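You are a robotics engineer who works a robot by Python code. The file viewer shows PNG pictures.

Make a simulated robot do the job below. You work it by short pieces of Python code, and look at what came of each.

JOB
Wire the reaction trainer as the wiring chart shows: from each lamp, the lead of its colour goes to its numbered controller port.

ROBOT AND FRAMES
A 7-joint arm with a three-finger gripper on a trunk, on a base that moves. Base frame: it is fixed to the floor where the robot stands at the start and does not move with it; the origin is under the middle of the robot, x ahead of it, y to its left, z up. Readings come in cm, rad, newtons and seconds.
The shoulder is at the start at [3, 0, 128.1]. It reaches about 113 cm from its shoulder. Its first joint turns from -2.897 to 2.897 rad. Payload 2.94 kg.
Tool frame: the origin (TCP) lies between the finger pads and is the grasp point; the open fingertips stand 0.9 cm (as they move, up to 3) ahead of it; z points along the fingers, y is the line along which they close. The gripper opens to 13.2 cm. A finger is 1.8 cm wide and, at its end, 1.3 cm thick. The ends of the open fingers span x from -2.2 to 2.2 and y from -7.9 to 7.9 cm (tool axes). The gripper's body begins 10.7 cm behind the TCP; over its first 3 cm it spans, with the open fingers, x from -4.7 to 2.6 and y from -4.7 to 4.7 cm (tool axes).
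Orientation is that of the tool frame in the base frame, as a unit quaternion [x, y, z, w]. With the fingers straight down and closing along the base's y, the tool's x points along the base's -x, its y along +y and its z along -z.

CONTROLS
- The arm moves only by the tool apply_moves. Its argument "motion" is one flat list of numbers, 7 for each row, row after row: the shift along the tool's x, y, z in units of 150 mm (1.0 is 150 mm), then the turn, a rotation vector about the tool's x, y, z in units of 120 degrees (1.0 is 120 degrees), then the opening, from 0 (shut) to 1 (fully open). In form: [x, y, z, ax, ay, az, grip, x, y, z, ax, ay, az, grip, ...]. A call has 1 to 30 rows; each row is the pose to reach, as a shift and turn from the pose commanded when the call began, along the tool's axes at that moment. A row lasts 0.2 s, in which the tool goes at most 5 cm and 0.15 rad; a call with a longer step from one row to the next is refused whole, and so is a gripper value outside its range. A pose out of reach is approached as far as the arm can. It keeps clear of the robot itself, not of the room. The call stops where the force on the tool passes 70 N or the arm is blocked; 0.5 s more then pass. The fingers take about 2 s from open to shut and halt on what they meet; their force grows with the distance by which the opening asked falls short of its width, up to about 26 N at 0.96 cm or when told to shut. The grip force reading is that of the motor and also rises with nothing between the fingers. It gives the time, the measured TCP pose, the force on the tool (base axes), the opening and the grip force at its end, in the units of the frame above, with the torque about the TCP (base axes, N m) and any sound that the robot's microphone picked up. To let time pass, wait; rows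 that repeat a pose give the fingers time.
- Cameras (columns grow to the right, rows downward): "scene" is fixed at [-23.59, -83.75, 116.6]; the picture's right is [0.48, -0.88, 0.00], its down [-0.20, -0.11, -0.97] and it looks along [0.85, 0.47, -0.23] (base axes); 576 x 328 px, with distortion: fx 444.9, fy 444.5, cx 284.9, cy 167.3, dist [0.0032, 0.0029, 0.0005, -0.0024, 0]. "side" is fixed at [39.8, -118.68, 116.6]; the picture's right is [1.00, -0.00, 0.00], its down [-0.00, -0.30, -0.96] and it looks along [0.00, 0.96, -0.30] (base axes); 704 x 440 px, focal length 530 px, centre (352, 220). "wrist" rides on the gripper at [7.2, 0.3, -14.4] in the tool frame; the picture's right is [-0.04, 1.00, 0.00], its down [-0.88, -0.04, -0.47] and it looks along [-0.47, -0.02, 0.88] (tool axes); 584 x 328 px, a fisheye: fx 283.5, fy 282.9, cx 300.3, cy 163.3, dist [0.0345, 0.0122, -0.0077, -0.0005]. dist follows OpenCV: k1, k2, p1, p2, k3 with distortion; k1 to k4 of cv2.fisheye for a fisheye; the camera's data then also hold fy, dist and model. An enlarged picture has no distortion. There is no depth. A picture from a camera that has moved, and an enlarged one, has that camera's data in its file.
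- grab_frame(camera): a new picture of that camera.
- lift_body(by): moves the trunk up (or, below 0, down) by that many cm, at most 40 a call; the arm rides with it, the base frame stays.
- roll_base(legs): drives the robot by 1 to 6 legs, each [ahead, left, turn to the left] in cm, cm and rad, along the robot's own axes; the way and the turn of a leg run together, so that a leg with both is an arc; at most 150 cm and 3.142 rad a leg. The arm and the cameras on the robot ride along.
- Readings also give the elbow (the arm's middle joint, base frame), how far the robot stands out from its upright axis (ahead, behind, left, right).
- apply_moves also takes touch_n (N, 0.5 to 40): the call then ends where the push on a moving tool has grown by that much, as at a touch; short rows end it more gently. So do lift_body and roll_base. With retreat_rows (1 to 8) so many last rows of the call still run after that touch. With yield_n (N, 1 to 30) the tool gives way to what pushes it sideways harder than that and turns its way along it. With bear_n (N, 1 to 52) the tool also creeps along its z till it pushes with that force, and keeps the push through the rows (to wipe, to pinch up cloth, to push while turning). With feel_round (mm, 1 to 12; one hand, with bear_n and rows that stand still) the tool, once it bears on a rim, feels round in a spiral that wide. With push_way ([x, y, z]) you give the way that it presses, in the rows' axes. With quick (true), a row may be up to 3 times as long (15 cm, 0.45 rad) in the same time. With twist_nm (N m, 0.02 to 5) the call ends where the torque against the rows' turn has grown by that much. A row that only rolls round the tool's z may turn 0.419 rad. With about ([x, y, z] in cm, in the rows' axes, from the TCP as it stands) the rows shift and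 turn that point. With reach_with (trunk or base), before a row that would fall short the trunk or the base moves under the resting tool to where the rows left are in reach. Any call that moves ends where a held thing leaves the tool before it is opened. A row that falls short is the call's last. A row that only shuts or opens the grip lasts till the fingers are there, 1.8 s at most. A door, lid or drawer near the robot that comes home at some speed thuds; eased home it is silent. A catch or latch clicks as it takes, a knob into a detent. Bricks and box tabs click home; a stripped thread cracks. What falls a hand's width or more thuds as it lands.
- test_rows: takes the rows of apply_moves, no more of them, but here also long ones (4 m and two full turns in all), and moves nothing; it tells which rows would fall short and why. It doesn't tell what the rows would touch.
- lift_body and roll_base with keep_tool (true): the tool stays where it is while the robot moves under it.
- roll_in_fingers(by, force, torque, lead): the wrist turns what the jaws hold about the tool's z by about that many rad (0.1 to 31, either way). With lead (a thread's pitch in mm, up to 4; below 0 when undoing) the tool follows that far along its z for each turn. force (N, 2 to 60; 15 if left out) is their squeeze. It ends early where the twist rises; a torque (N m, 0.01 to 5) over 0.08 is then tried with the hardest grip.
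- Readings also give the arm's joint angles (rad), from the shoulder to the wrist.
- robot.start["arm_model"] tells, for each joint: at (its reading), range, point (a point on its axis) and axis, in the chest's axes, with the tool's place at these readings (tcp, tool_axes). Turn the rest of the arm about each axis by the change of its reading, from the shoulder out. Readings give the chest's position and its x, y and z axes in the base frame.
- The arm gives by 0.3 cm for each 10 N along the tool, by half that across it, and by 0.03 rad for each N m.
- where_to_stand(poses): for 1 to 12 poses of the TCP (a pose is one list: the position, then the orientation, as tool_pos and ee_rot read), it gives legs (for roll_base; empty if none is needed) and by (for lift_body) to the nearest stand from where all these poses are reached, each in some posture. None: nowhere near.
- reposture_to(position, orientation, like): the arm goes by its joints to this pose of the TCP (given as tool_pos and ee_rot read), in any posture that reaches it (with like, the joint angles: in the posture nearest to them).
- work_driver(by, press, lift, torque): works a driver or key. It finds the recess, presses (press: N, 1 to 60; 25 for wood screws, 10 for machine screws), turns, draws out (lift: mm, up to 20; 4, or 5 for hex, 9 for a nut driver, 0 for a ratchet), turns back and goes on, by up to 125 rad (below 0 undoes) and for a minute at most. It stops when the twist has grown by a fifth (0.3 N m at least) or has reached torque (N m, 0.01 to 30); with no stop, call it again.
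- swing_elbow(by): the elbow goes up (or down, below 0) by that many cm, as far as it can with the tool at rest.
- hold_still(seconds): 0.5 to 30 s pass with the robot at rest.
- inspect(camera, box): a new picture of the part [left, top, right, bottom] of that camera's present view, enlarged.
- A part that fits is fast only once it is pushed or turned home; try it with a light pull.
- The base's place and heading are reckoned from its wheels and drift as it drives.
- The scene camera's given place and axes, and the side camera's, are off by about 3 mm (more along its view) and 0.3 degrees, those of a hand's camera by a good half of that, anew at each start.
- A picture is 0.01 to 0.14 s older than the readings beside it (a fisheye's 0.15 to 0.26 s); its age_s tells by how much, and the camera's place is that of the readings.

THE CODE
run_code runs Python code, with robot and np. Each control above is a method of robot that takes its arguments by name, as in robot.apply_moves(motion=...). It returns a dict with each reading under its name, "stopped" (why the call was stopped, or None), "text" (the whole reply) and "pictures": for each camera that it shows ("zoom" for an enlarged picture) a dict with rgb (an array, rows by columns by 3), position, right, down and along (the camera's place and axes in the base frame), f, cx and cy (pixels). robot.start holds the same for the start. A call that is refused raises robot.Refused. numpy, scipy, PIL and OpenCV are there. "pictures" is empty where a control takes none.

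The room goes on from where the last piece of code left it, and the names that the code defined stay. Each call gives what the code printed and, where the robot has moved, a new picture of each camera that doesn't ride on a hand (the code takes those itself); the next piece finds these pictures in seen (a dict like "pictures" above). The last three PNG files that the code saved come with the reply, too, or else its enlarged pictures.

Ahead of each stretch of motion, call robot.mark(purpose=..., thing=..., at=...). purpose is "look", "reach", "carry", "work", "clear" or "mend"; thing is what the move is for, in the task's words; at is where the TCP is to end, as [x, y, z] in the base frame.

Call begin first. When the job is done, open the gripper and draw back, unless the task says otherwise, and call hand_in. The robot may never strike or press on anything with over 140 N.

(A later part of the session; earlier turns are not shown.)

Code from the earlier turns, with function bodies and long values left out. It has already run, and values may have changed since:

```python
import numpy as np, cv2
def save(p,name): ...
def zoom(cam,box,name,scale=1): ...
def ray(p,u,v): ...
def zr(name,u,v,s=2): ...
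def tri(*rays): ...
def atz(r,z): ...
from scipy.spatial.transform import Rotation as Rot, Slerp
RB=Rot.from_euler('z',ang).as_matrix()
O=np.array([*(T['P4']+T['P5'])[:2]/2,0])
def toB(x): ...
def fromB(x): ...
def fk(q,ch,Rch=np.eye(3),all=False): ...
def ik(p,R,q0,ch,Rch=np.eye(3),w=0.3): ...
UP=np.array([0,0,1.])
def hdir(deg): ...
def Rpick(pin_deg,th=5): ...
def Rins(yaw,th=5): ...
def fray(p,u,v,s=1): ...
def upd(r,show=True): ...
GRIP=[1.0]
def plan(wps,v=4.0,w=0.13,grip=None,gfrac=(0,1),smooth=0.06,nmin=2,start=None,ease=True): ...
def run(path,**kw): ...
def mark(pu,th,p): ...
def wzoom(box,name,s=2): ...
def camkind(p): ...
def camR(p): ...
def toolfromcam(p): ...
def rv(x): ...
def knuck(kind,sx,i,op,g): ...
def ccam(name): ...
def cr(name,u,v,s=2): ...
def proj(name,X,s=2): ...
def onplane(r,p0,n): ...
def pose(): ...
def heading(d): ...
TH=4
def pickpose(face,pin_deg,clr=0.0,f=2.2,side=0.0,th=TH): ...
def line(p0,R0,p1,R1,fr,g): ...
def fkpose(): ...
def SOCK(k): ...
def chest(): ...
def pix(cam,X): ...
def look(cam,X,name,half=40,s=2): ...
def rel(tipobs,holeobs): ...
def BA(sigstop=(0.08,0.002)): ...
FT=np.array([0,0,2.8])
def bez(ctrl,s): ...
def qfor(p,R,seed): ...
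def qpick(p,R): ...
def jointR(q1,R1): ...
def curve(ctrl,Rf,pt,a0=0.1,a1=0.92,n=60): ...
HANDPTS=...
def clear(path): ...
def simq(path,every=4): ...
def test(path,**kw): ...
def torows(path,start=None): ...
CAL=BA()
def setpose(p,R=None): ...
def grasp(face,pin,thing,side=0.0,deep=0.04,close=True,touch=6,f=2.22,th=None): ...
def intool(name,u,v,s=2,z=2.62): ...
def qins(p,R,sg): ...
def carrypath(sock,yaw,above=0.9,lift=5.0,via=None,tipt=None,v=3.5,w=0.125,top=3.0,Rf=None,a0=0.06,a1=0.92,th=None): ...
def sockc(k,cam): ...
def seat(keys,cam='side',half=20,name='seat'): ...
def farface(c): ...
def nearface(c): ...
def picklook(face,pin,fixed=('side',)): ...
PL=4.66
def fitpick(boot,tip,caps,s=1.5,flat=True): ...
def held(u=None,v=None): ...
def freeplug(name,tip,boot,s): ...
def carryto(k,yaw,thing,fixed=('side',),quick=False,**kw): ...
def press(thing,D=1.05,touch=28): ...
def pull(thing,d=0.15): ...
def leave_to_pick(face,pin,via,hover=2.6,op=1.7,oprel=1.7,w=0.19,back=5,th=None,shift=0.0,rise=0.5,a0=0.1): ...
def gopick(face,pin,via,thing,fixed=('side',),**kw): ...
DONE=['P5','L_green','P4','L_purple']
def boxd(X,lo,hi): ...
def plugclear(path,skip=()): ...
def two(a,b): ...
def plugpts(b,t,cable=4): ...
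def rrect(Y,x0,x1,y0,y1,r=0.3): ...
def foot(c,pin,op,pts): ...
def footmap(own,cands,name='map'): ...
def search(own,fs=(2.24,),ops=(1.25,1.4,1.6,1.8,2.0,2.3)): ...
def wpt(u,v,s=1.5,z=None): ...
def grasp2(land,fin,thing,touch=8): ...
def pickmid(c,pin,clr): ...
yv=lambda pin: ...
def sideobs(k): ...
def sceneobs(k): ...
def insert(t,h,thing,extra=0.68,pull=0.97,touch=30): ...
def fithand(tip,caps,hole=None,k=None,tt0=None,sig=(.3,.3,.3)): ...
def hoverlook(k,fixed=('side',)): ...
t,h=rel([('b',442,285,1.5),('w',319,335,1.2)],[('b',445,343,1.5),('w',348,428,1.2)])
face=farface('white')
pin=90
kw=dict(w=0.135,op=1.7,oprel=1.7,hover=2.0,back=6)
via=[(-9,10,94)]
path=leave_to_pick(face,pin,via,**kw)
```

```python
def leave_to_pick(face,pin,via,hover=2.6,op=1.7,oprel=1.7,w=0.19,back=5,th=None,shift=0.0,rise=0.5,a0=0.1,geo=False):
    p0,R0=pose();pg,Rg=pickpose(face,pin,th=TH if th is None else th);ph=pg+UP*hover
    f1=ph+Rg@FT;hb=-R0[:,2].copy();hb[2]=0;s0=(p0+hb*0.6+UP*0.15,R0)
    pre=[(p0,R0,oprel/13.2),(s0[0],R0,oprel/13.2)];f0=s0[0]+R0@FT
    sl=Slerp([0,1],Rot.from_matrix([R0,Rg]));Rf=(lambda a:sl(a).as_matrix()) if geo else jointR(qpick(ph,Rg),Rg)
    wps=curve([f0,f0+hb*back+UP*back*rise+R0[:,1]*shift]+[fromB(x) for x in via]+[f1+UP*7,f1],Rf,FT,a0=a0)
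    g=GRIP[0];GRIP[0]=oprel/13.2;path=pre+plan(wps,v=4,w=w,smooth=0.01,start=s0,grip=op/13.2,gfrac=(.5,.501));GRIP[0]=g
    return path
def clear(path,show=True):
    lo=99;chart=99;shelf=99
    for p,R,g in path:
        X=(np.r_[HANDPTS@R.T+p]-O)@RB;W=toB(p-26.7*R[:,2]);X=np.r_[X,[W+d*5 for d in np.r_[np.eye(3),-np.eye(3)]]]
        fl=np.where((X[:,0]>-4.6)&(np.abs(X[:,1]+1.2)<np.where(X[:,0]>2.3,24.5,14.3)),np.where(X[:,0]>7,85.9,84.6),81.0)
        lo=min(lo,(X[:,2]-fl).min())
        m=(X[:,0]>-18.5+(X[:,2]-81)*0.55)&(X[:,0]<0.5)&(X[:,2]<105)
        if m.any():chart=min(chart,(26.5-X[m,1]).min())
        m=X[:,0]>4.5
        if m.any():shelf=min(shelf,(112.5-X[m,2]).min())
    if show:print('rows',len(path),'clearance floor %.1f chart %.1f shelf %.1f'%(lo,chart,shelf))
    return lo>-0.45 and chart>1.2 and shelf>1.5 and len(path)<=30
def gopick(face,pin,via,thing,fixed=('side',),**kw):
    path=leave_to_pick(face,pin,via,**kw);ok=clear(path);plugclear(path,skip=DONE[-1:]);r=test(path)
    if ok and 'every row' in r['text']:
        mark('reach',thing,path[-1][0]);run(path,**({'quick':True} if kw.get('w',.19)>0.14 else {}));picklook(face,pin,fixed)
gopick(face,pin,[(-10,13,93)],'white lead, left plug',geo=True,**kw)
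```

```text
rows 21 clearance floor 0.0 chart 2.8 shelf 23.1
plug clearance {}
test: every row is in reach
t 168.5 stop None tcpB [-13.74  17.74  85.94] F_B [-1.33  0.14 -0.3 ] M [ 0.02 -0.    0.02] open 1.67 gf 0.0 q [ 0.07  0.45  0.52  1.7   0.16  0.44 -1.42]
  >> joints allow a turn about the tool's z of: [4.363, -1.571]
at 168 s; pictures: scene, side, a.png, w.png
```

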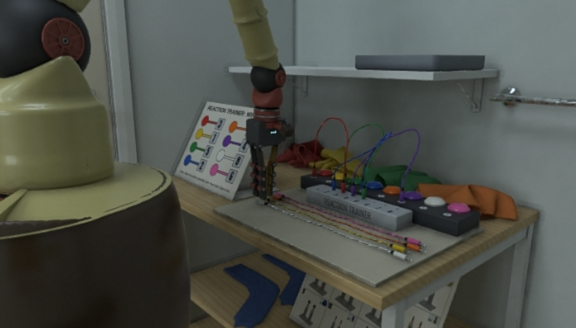

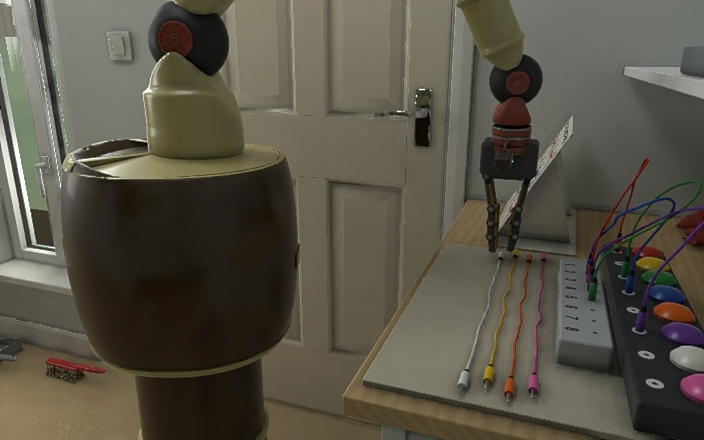

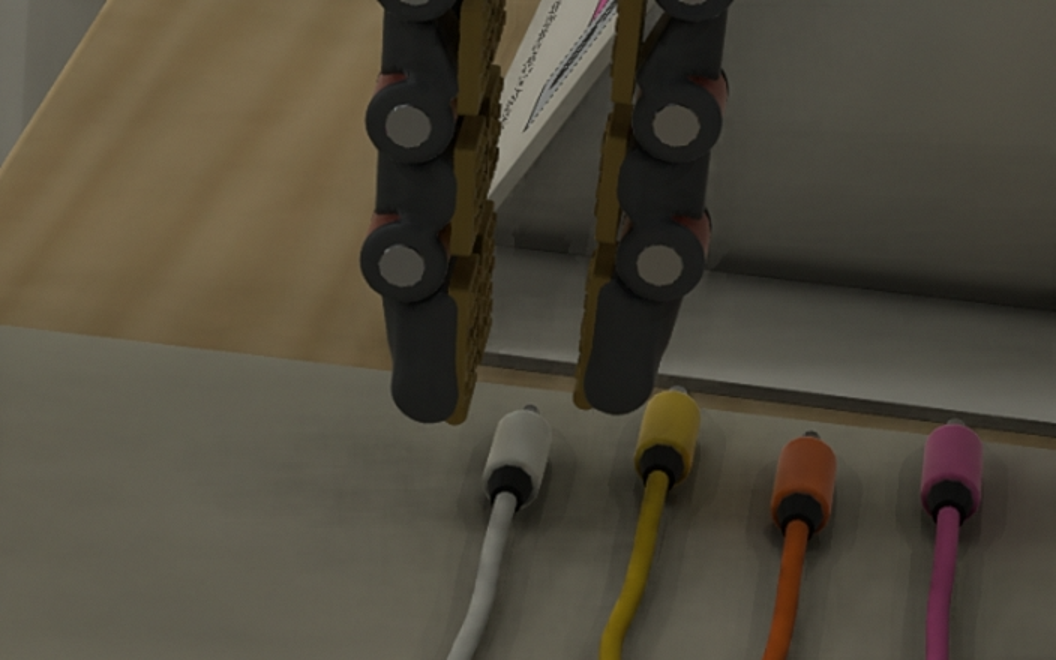

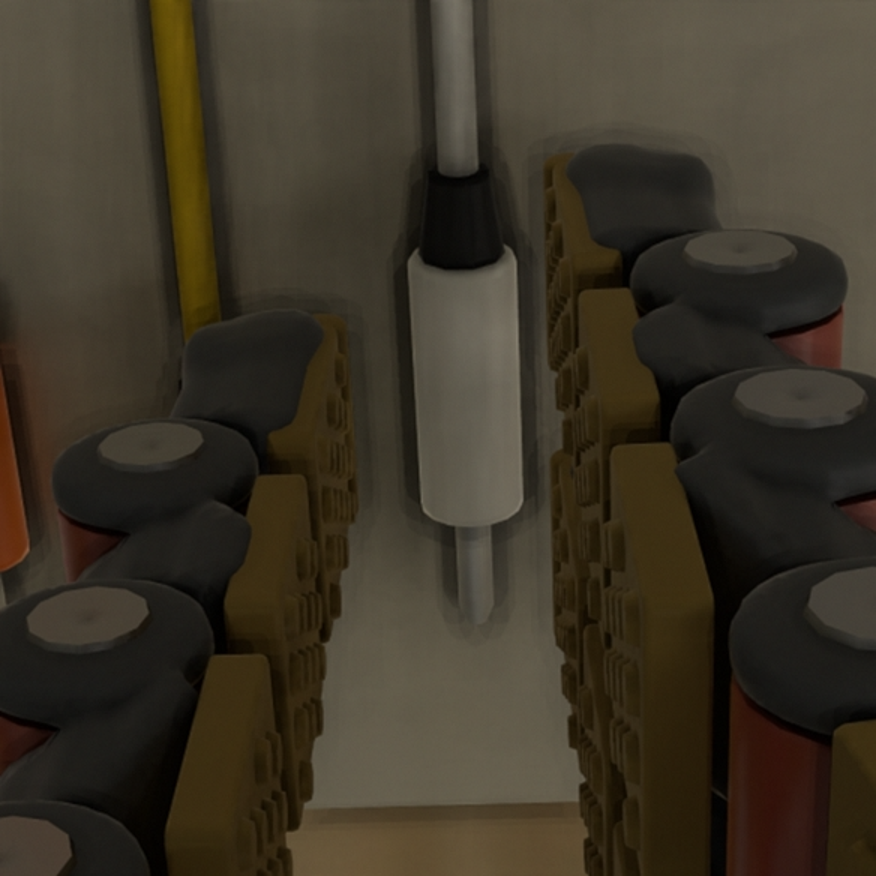

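```python
face,pin=fitpick([('w',458,174),('a',507,498)],[('w',477,610)],[('a',('F',1,0),402,266),('a',('F',1,1),408,126),('a',('T',1,0),659,265),('a',('T',1,1),676,125)])
grasp(face,pin,'white lead, left plug',side=0.14,f=2.24,deep=0.07)
held()
TIPT=np.array([-3.52,-0.02,2.70])
kw=dict(via=[(-14,8,108),(-10,-12,104),(-1,-16,92)],top=2.0,lift=7,a0=0.12,a1=0.9,above=0.95)
path=carrypath(SOCK('L_white'),-26,**kw);clear(path);plugclear(path);test(path);
for p,R,g in path[::2]:
    b=p+R@np.array([1.2,0,2.4]);print(toB(p+R@TIPT),'span',np.linalg.norm(b-CAL['pts']['nb_white']).round(1),'wrist',toB(p-26.7*R[:,2]))
```

```text
dp [ 0.08 -0.02 -0.03] face [-13.87  19.8   81.39] pin 90.5 pitch -0.6 maxres 1.1
t 171.5 stop None tcpB [-14.04  17.56  83.92] F_B [0.49 0.4  0.5 ] M [-0.01 -0.01  0.05] open 1.01 gf 25.7 q [ 0.07  0.5   0.5   1.71  0.17  0.4  -1.44]
  >> mean force: [0.15, 0.16, 0.77]
  >> joints allow a turn about the tool's z of: [4.363, -1.571]
rows 22 clearance floor 1.0 chart 6.7 shelf 18.3
plug clearance {'L_purple': (np.float64(2.29), 21)}
test: every row is in reach
[-14.15  20.97  82.57] span 36.6 wrist [-14.15  15.45 111.66]
[-14.07  19.45  87.91] span 35.6 wrist [-14.08  13.92 117.  ]
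[-13.69  15.66  93.28] span 33.5 wrist [-14.69  12.   122.64]
[-12.83  10.36  97.26] span 31.0 wrist [-16.08  10.36 126.69]
[-11.28   4.07  99.45] span 28.4 wrist [-17.92   8.55 127.96]
[-9.27 -1.58 99.67] span 26.3 wrist [-19.74   6.87 126.04]
[-6.91 -6.34 98.52] span 24.5 wrist [-21.3    5.18 121.69]
[ -4.25 -10.17  96.41] span 23.1 wrist [-22.43   3.32 115.49]
[ -1.32 -13.04  93.63] span 22.1 wrist [-22.95   1.23 107.96]
[  1.82 -14.86  90.32] span 21.6 wrist [-22.71  -1.08  99.52]
[  4.57 -15.47  86.59] span 21.5 wrist [-21.57  -2.73  92.17]
at 172 s; pictures: scene, side, w.png
```

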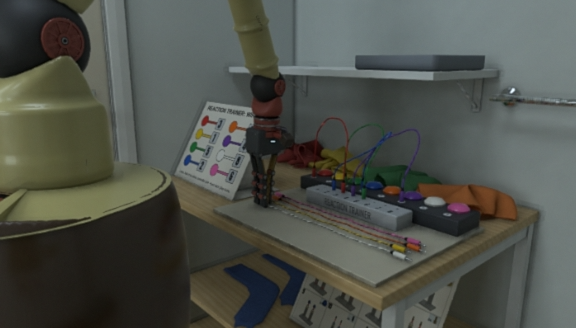

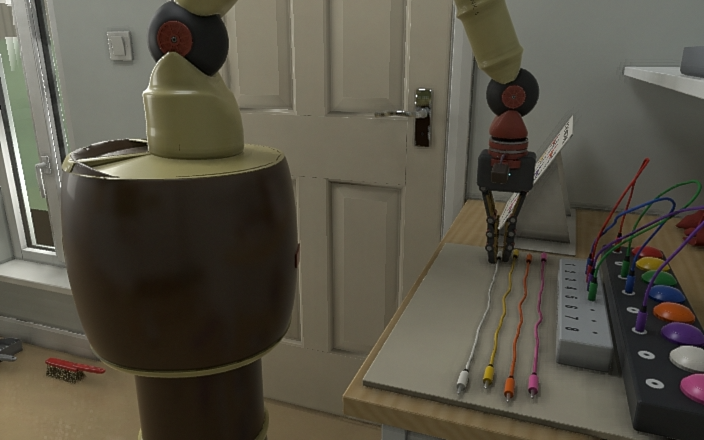

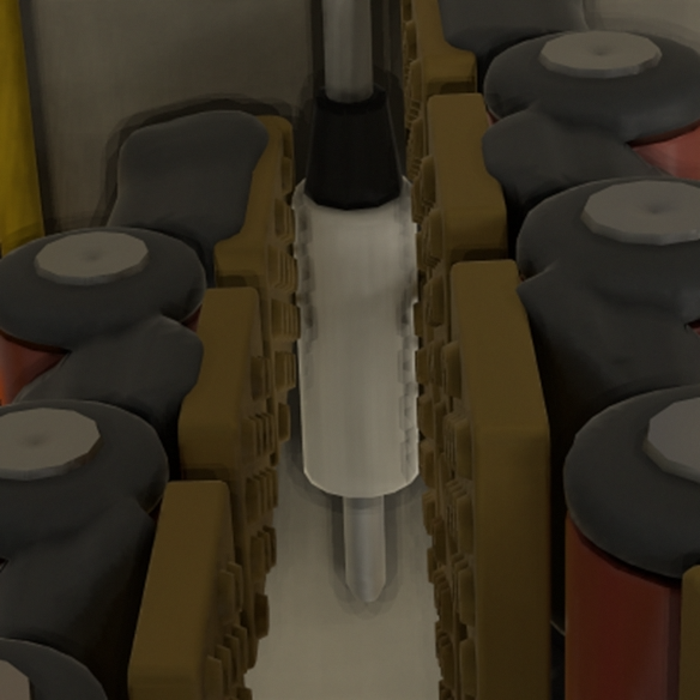

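```python
def carryto(k,yaw,thing,fixed=('side',),quick=False,**kw):
    path=carrypath(SOCK(k),yaw,**kw);ok=clear(path);plugclear(path);r=test(path)
    if ok and 'every row' in r['text']:
        mark('carry',thing,path[-1][0]);run(path,**({'quick':True} if quick else {}));hoverlook(k,fixed)
TIPT=np.array([-3.48,-0.02,2.72])
kw=dict(via=[(-14,9,111),(-10,-12,106),(-1,-16,92)],top=2.0,lift=8,a0=0.12,a1=0.9,above=0.95)
carryto('L_white',-26,'white lead to white lamp',**kw)
```

```text
rows 22 clearance floor 1.0 chart 6.7 shelf 18.2
plug clearance {'L_purple': (np.float64(2.28), 21)}
test: every row is in reach
t 177.0 stop None tcpB [  2.95 -14.04  89.17] F_B [-0.42  0.27 -0.9 ] M [-0.01 -0.    0.01] open 1.01 gf 26.1 q [ 0.42  0.45  1.3   1.18 -2.74  1.31 -0.08]
  >> joints allow a turn about the tool's z of: [3.142, -2.967]
at 177 s; pictures: scene, side, a.png, w.png
```

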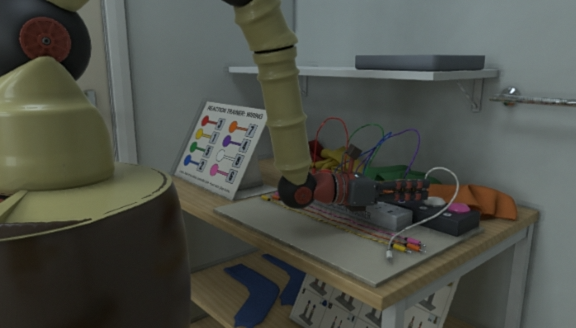

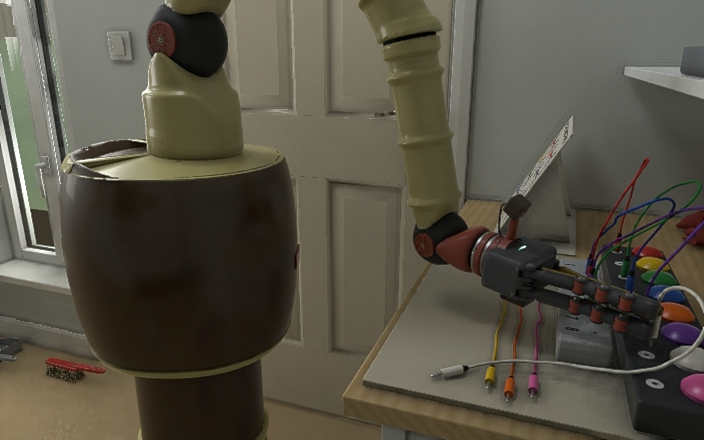

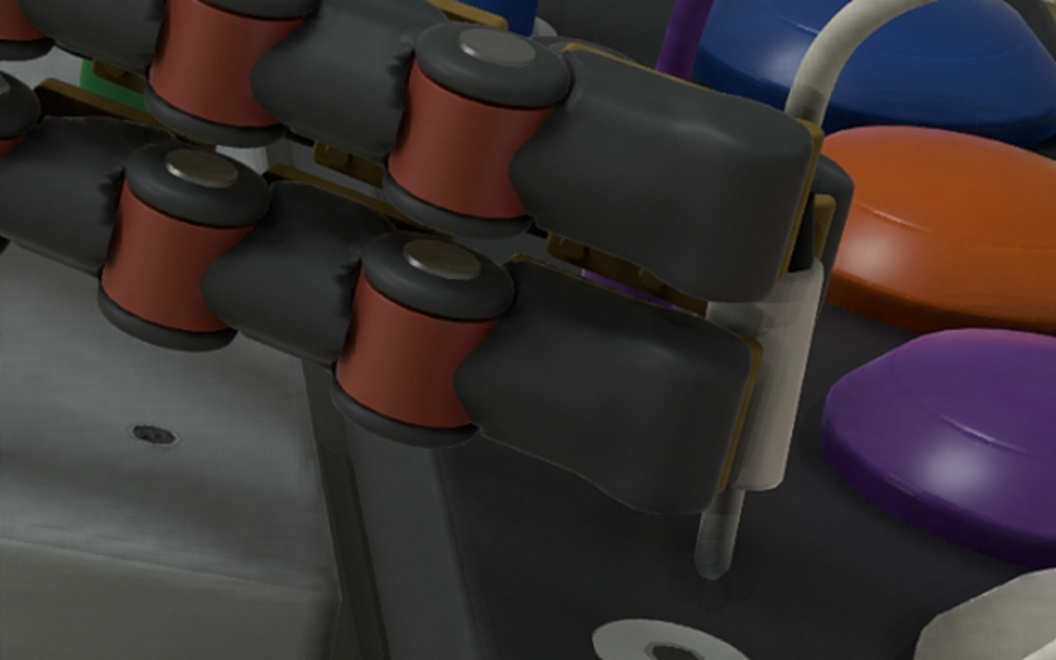

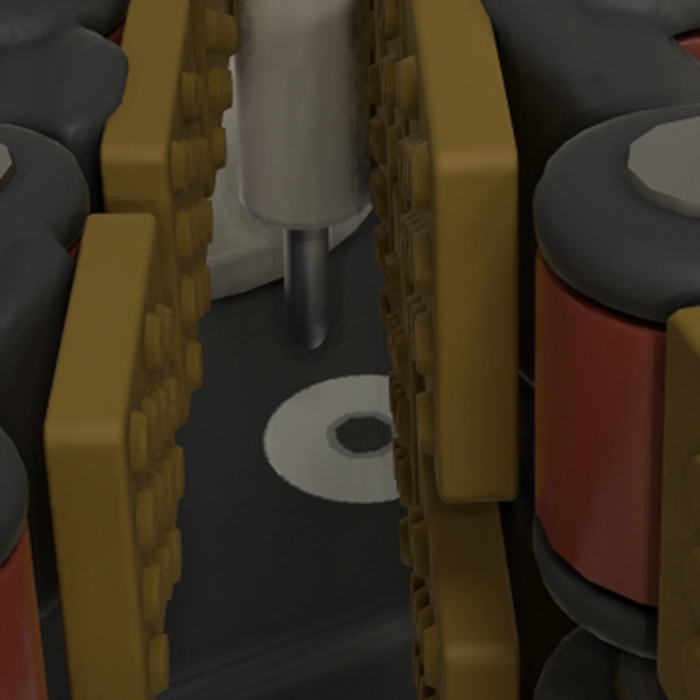

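```python
t,h=rel([('a',713,560,1.5),('w',306,329,1.2)],[sideobs('L_white'),('w',363,435,1.2)])
if np.linalg.norm((h-t)[:2])<0.6:
    insert(t,h,'white plug into white lamp socket',extra=0.68,pull=0.95)
    seat(['L_white']);look('side',fromB([-14.5,-20.5,81.5]),'a',44,1.5);look('scene',fromB([-14.5,-20.5,81.5]),'b',32,1.5)
```

```text
tip [  5.13 -15.14  85.61] [0.04 0.04] hole [  4.87 -15.49  84.58] [0.01 0.01] hole-tip [-0.25 -0.35 -1.03]
tip in tool [-3.44 -0.08  2.71] D 3.01
t 181.4 stop None tcpB [  2.74 -14.46  86.92] F_B [ 1.57  2.09 -3.7 ] M [ 0.04 -0.02  0.07] open 1.01 gf 25.7 q [ 0.43  0.51  1.3   1.15 -2.76  1.33 -0.07]
  >> mean force: [2.77, 1.02, -3.35]
  >> joints allow a turn about the tool's z of: [3.142, -2.967]
  >> heard: snap
at 181 s; pictures: scene, side, seat.png, a.png, b.png
```

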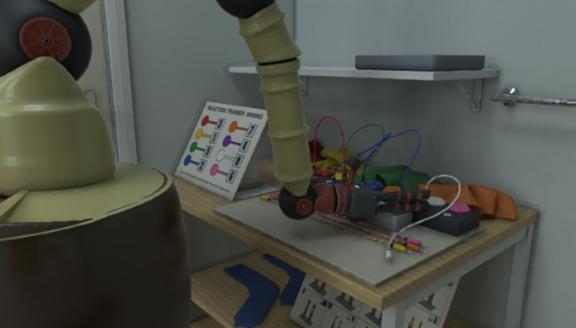

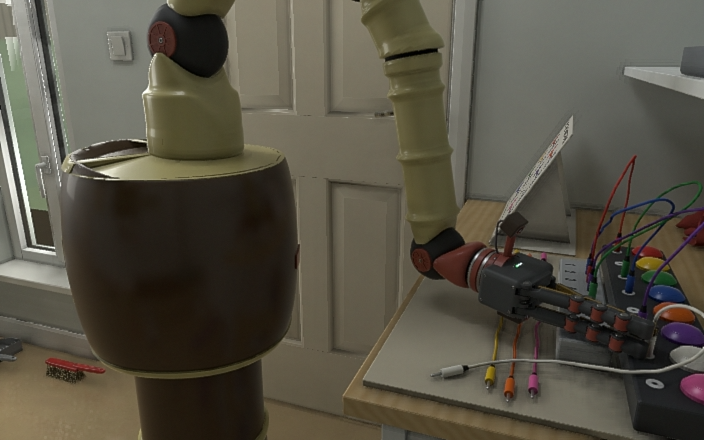

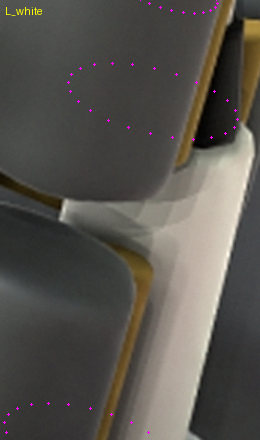

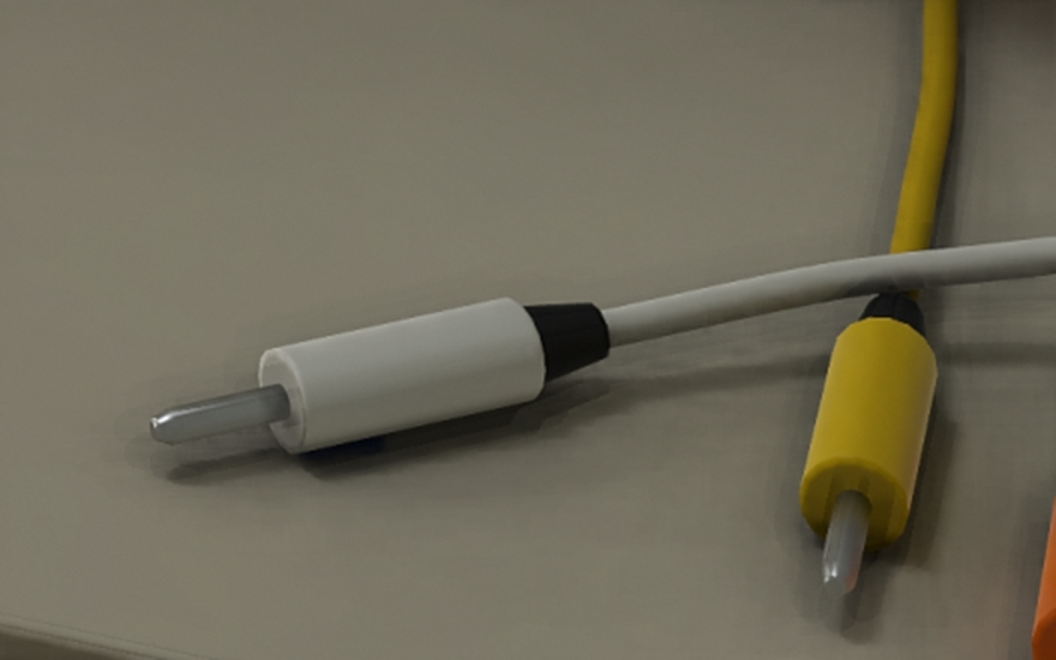

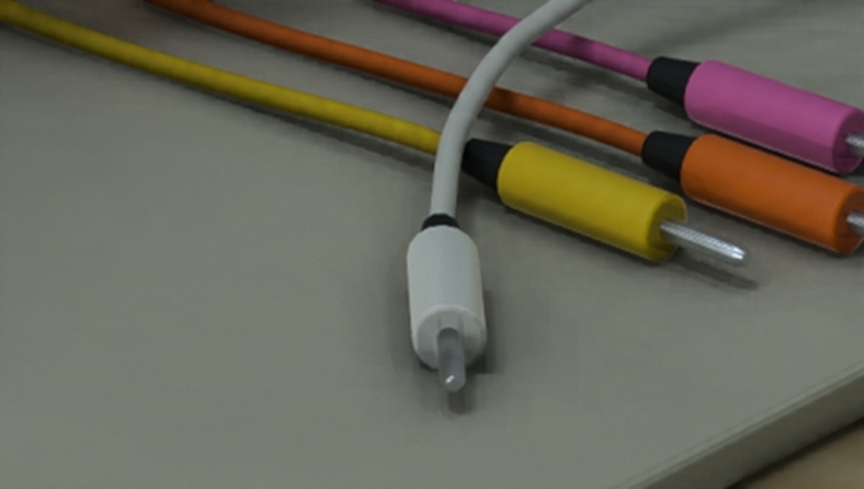

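```python
DONE.append('L_white')
b,t=two((605,328),(441,221)),two((168,428),(452,378));print(toB(b),toB(t),np.linalg.norm(t-b),heading(t-b))
a=(t-b)/np.linalg.norm(t-b);face=(t+b)/2+a*(3.38-PL/2);pin=heading(a)
kw=dict(w=0.22,op=1.7,oprel=1.7,hover=2.4,back=8,rise=0.5,a0=0.1);via=[(-15,-8,101),(-22,-16,99)]
gopick(face,pin,via,'white lead, right plug',**kw)
```

```text
[-13.9  -20.17  81.59] [-17.59 -23.07  81.4 ] 4.700698261657738 -141.87842154435495
rows 28 clearance floor -0.2 chart 26.4 shelf 22.8
plug clearance {'L_purple': (np.float64(1.97), 1)}
test: every row is in reach
t 188.8 stop None tcpB [-14.79 -20.61  86.51] F_B [0.81 0.41 0.4 ] M [ 0.02  0.02 -0.01] open 1.68 gf 0.0 q [ 0.73  0.07  1.29  1.05 -0.09  0.76  2.18]
  >> joints allow a turn about the tool's z of: [0.698, -5.061]
at 189 s; pictures: scene, side, a.png, w.png
```

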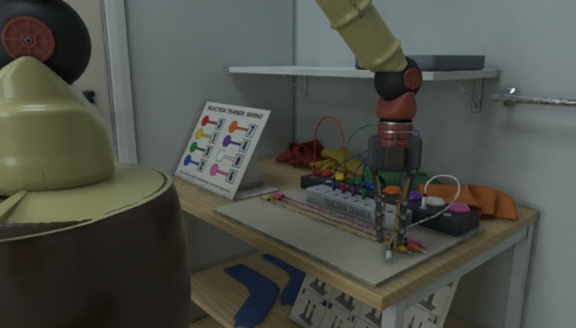

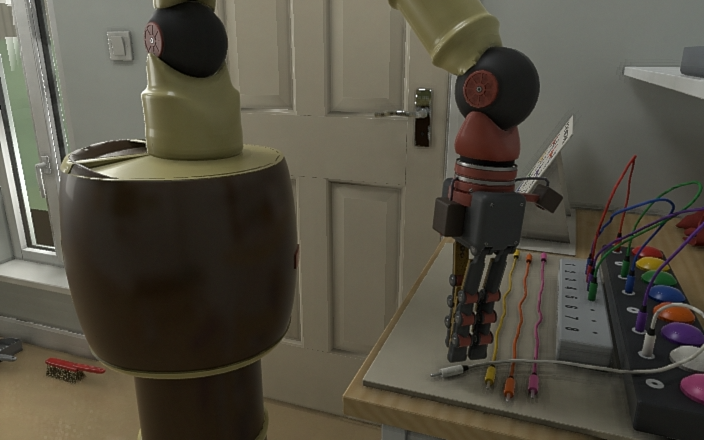

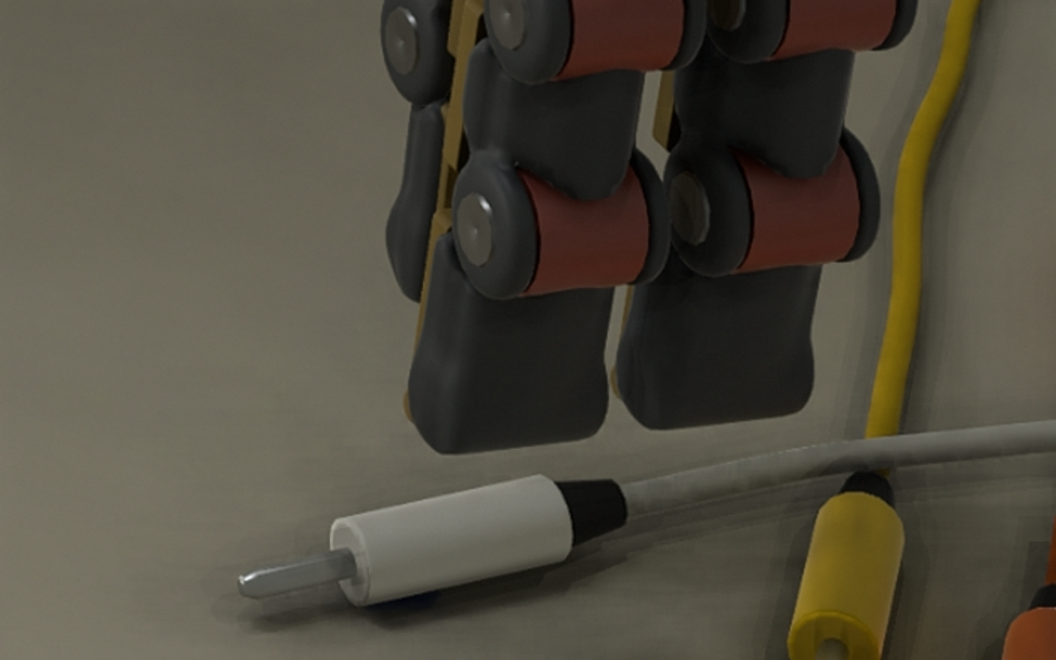

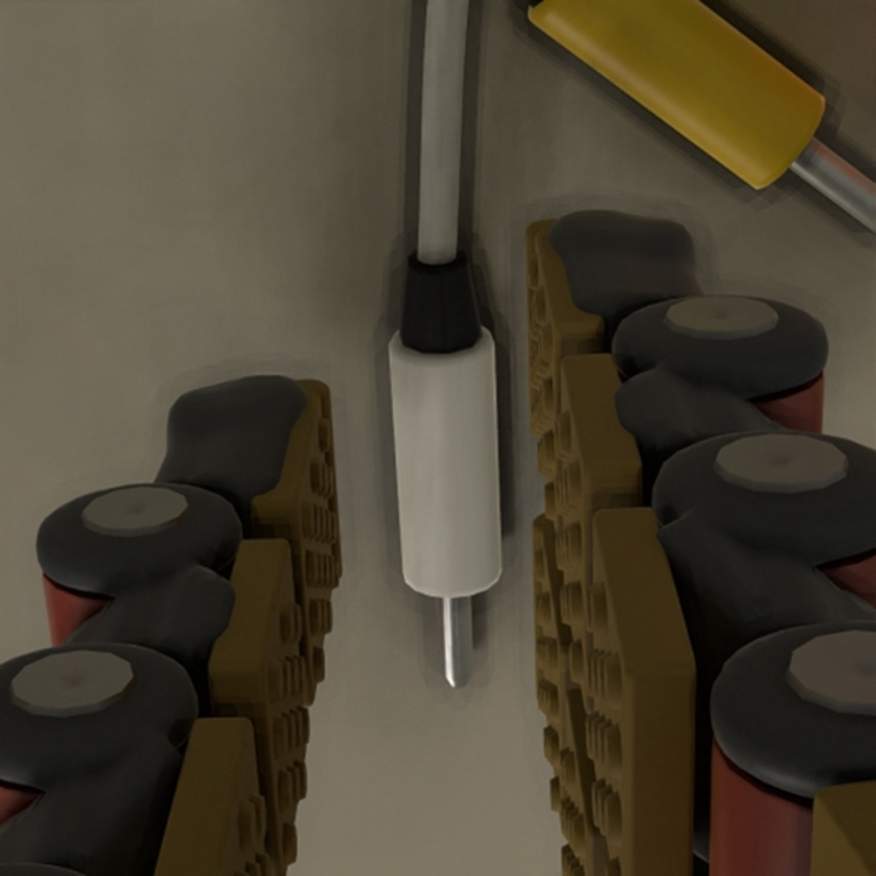

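```python
face,pin=fitpick([('w',437,259),('a',622,502)],[('w',457,672),('a',256,585)],[('a',('F',-1,0),476,230),('a',('T',-1,0),401,42)],flat=False)
grasp(face,pin,'white lead, right plug',side=-0.24,f=2.24,deep=0.06)
held()
```

```text
dp [ 0.08 -0.02 -0.05] face [-16.58 -22.36  81.48] pin -141.6 pitch -2.5 maxres 1.7
t 191.7 stop None tcpB [-14.81 -20.45  83.82] F_B [-0.63 -0.88  1.4 ] M [0.02 0.01 0.  ] open 0.98 gf 25.7 q [ 0.73  0.1   1.35  0.98 -0.08  0.74  2.17]
  >> mean force: [-0.05, -0.38, 1.02]
  >> joints allow a turn about the tool's z of: [0.698, -5.061]
at 192 s; pictures: scene, side, w.png
```

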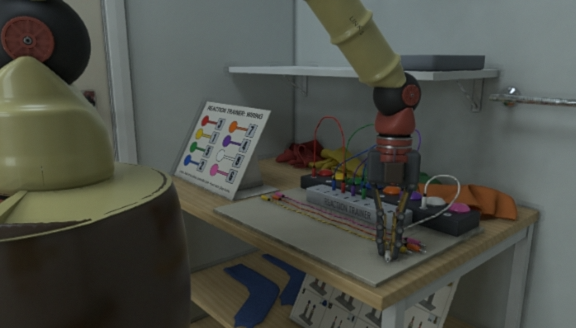

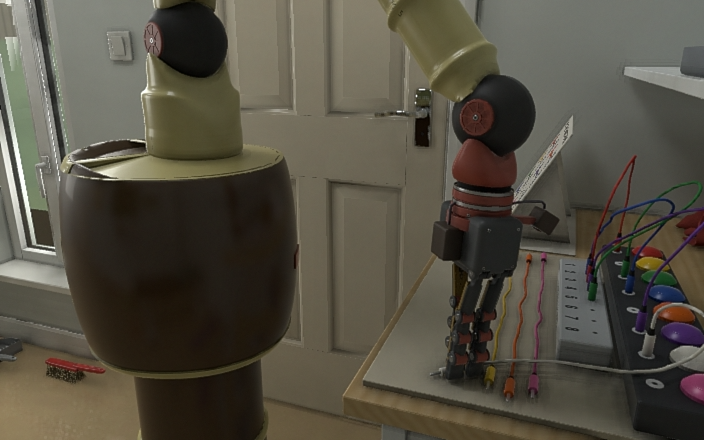

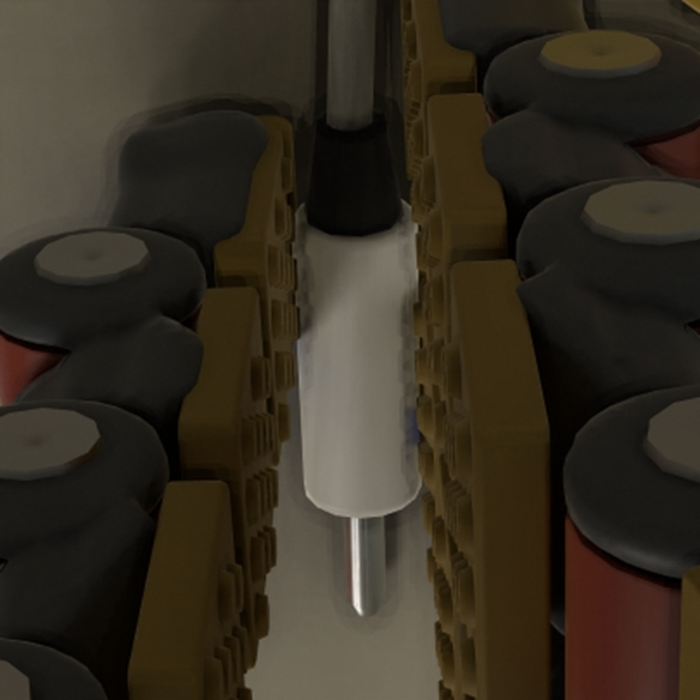

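```python
TIPT=np.array([-3.58,-0.03,2.68])
kw=dict(via=[(-9,-12,96)],top=3.0,lift=6,a0=0.08,a1=0.9,above=0.95,th=6)
carryto('P8',3,'white lead to port 8',**kw)
```

```text
rows 17 clearance floor 0.9 chart 34.6 shelf 99.0
plug clearance {}
test: every row is in reach
t 195.6 stop None tcpB [ -2.57 -12.21  89.33] F_B [ 0.25 -0.66  0.  ] M [-0.    0.03 -0.03] open 0.98 gf 25.6 q [0.73 0.2  1.58 1.16 2.7  1.27 0.09]
  >> joints allow a turn about the tool's z of: [2.967, -2.967]
at 196 s; pictures: scene, side, a.png, w.png
```

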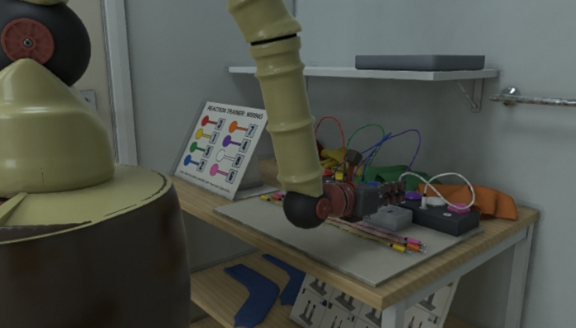

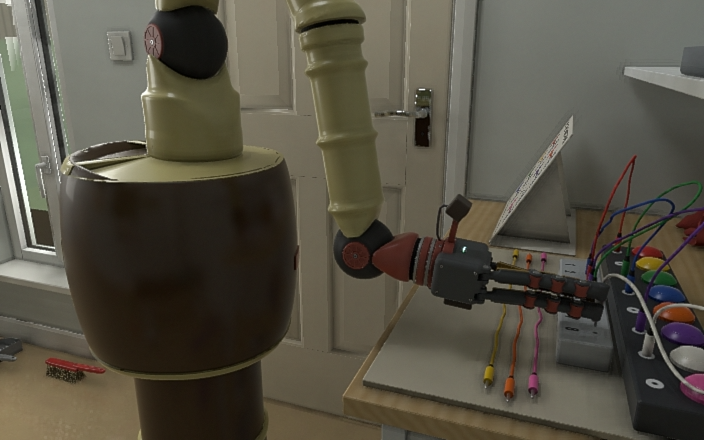

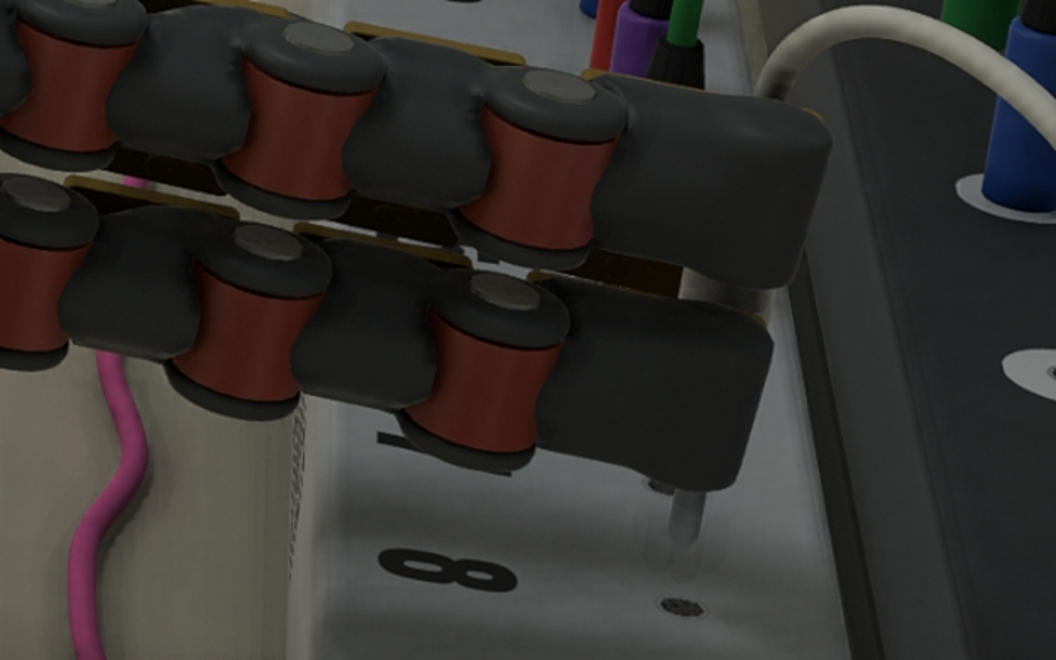

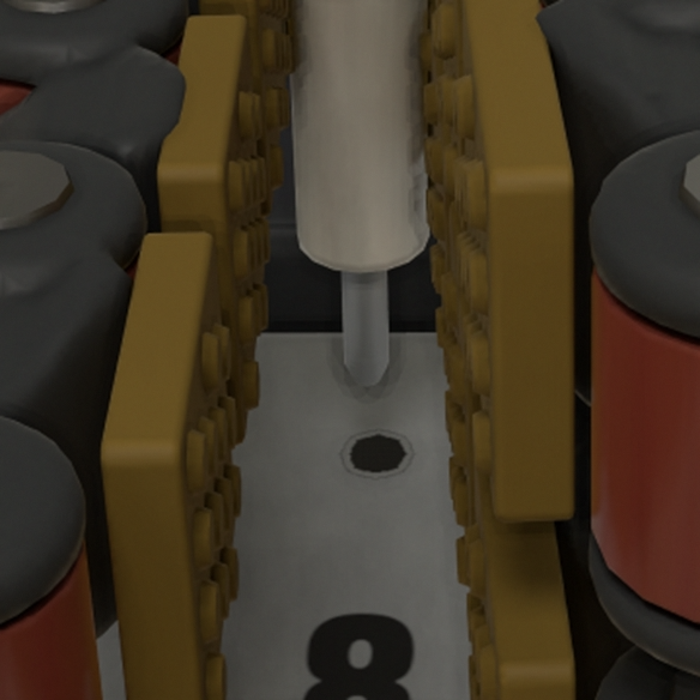

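```python
t,h=rel([('a',684,530,1.5),('w',367,366,1.2)],[('a',682,607,1.5),('w',378,454,1.2)])
if np.linalg.norm((h-t)[:2])<0.45:
    insert(t,h,'white plug into port 8',extra=0.62,pull=0.88)
    look('wrist',SOCK('P8')+UP*1.2,'w',36,1.0);look('side',SOCK('L_pink')+UP*4,'a',80,1.5);look('scene',SOCK('L_pink')+UP*3,'b',60,1.5)
```

```text
tip [ -0.37 -12.28  85.52] [0.13 0.13] hole [ -0.27 -12.33  84.55] [0.13 0.13] hole-tip [ 0.1  -0.05 -0.97]
tip in tool [-3.46 -0.07  2.65] D 2.89
t 199.9 stop None tcpB [ -2.36 -12.38  87.08] F_B [ 0.25  0.2  -7.5 ] M [-0.05  0.08 -0.01] open 0.98 gf 25.6 q [0.73 0.34 1.48 1.18 2.71 1.33 0.07]
  >> mean force: [1.47, -0.69, -4.87]
  >> joints allow a turn about the tool's z of: [2.967, -2.967]
at 200 s; pictures: scene, side, w.png, a.png, b.png
```

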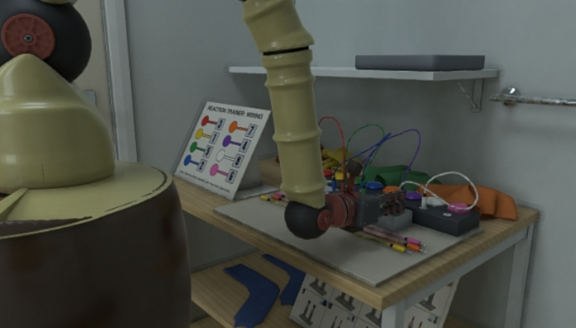

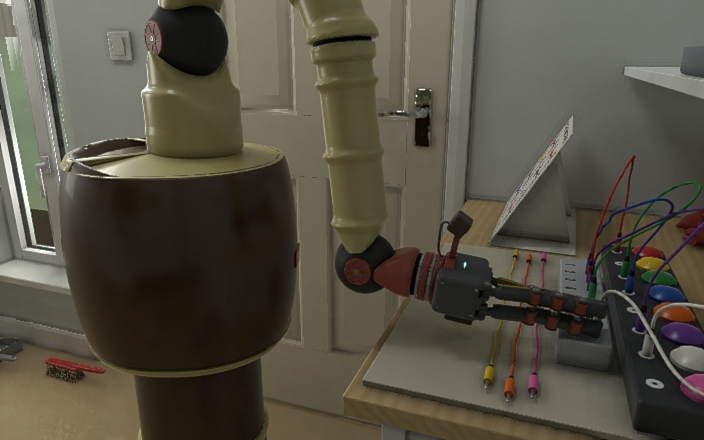

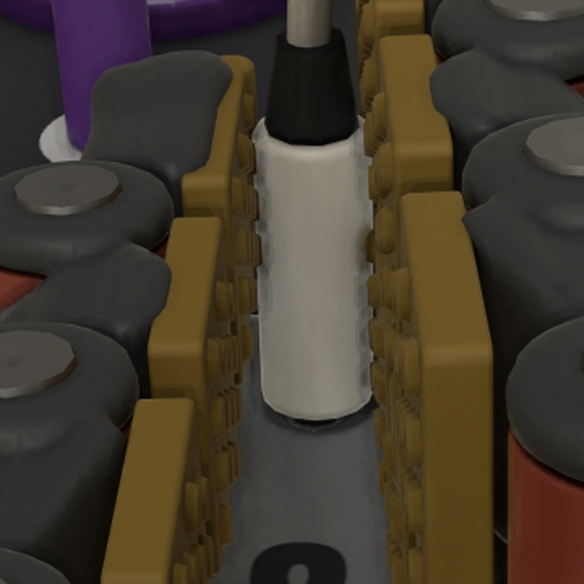

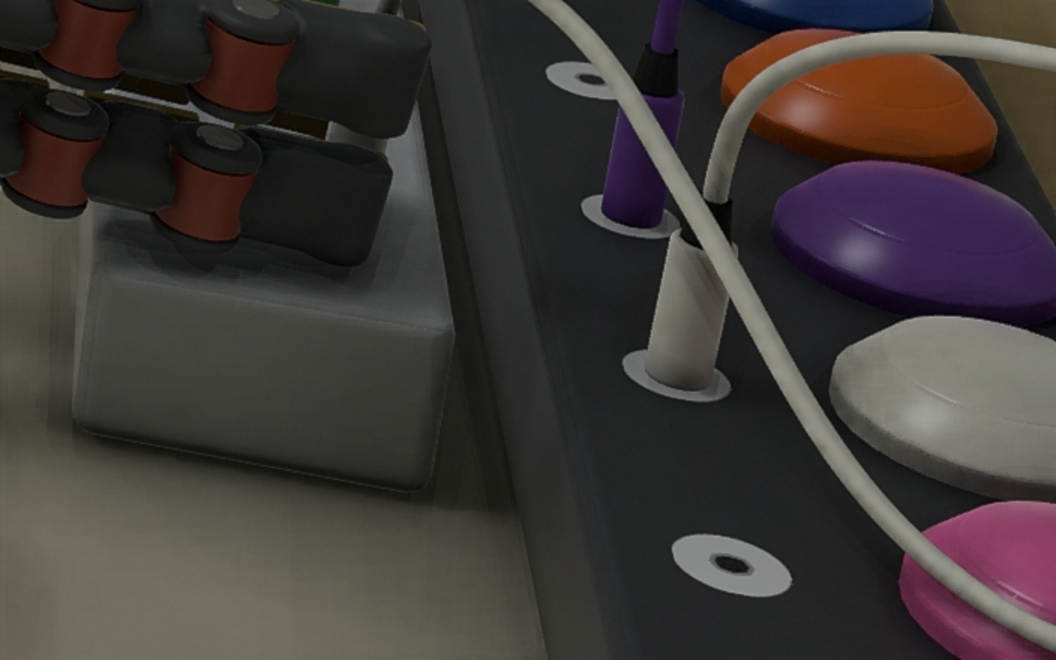

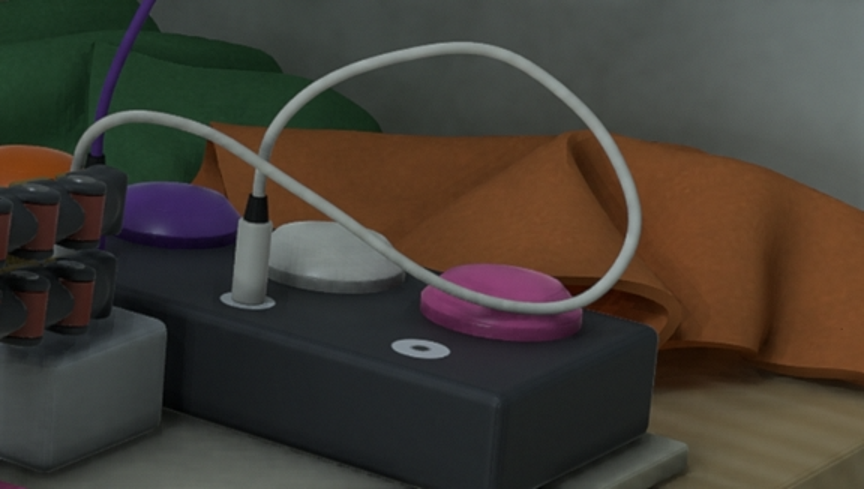

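```python
press('press white plug home in port 8',D=1.3,touch=36)
look('wrist',SOCK('P8')+UP*1.2,'w',36,1.0);
```

```text
t 201.8 stop None tcpB [ -2.44 -12.25  86.96] F_B [-8.67  0.9  18.2 ] M [-0.03 -0.27  0.01] open 0.98 gf 26.3 q [0.73 0.38 1.48 1.14 2.71 1.35 0.06]
  >> mean force: [-7.32, 4.28, 18.69]
  >> joints allow a turn about the tool's z of: [2.967, -2.967]
  >> heard: snap
at 202 s; pictures: scene, side, w.png
```

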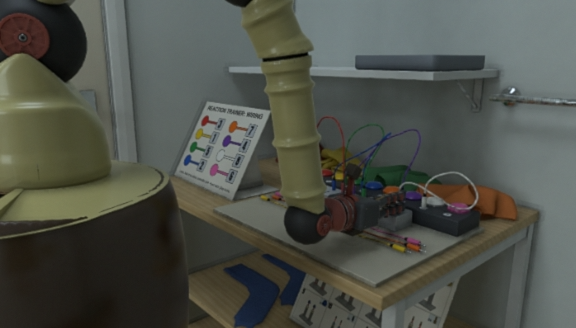

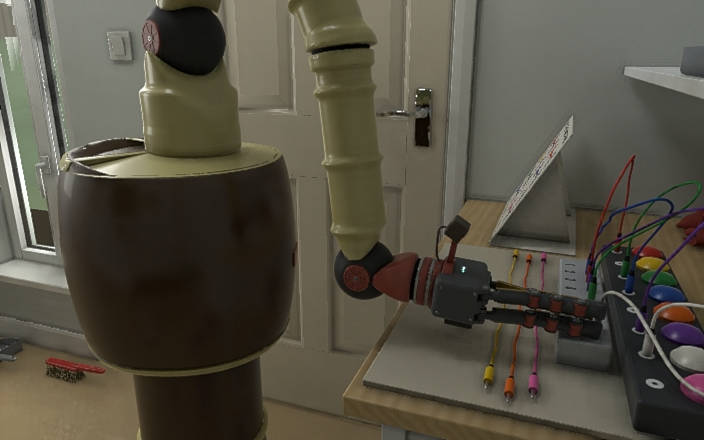

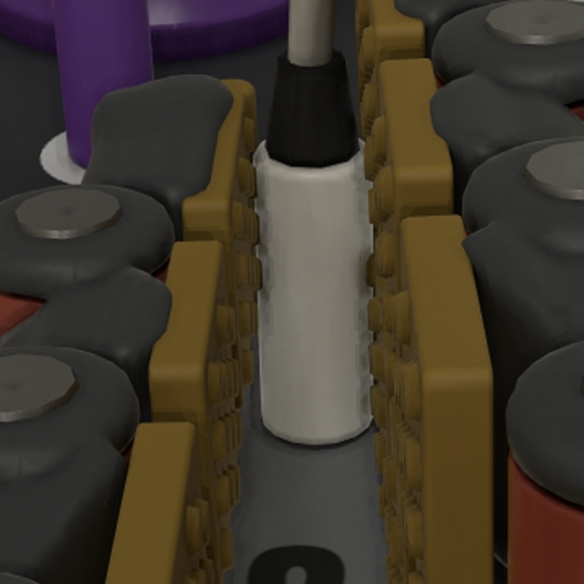

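```python
pull('white plug',1.05)
look('wrist',SOCK('P8')+UP*1.2,'w',36,1.0);look('side',fromB([-9,-21,81.5]),'a',44,1.5);
```

```text
t 202.9 stop None tcpB [ -2.39 -12.25  87.01] F_B [-2.07 -1.31 -4.7 ] M [-0.08 -0.01 -0.03] open 0.98 gf 26.3 q [0.73 0.35 1.48 1.17 2.71 1.33 0.06]
  >> mean force: [-2.05, 0.49, -3.36]
  >> joints allow a turn about the tool's z of: [2.967, -2.967]
at 203 s; pictures: scene, side, w.png, a.png
```

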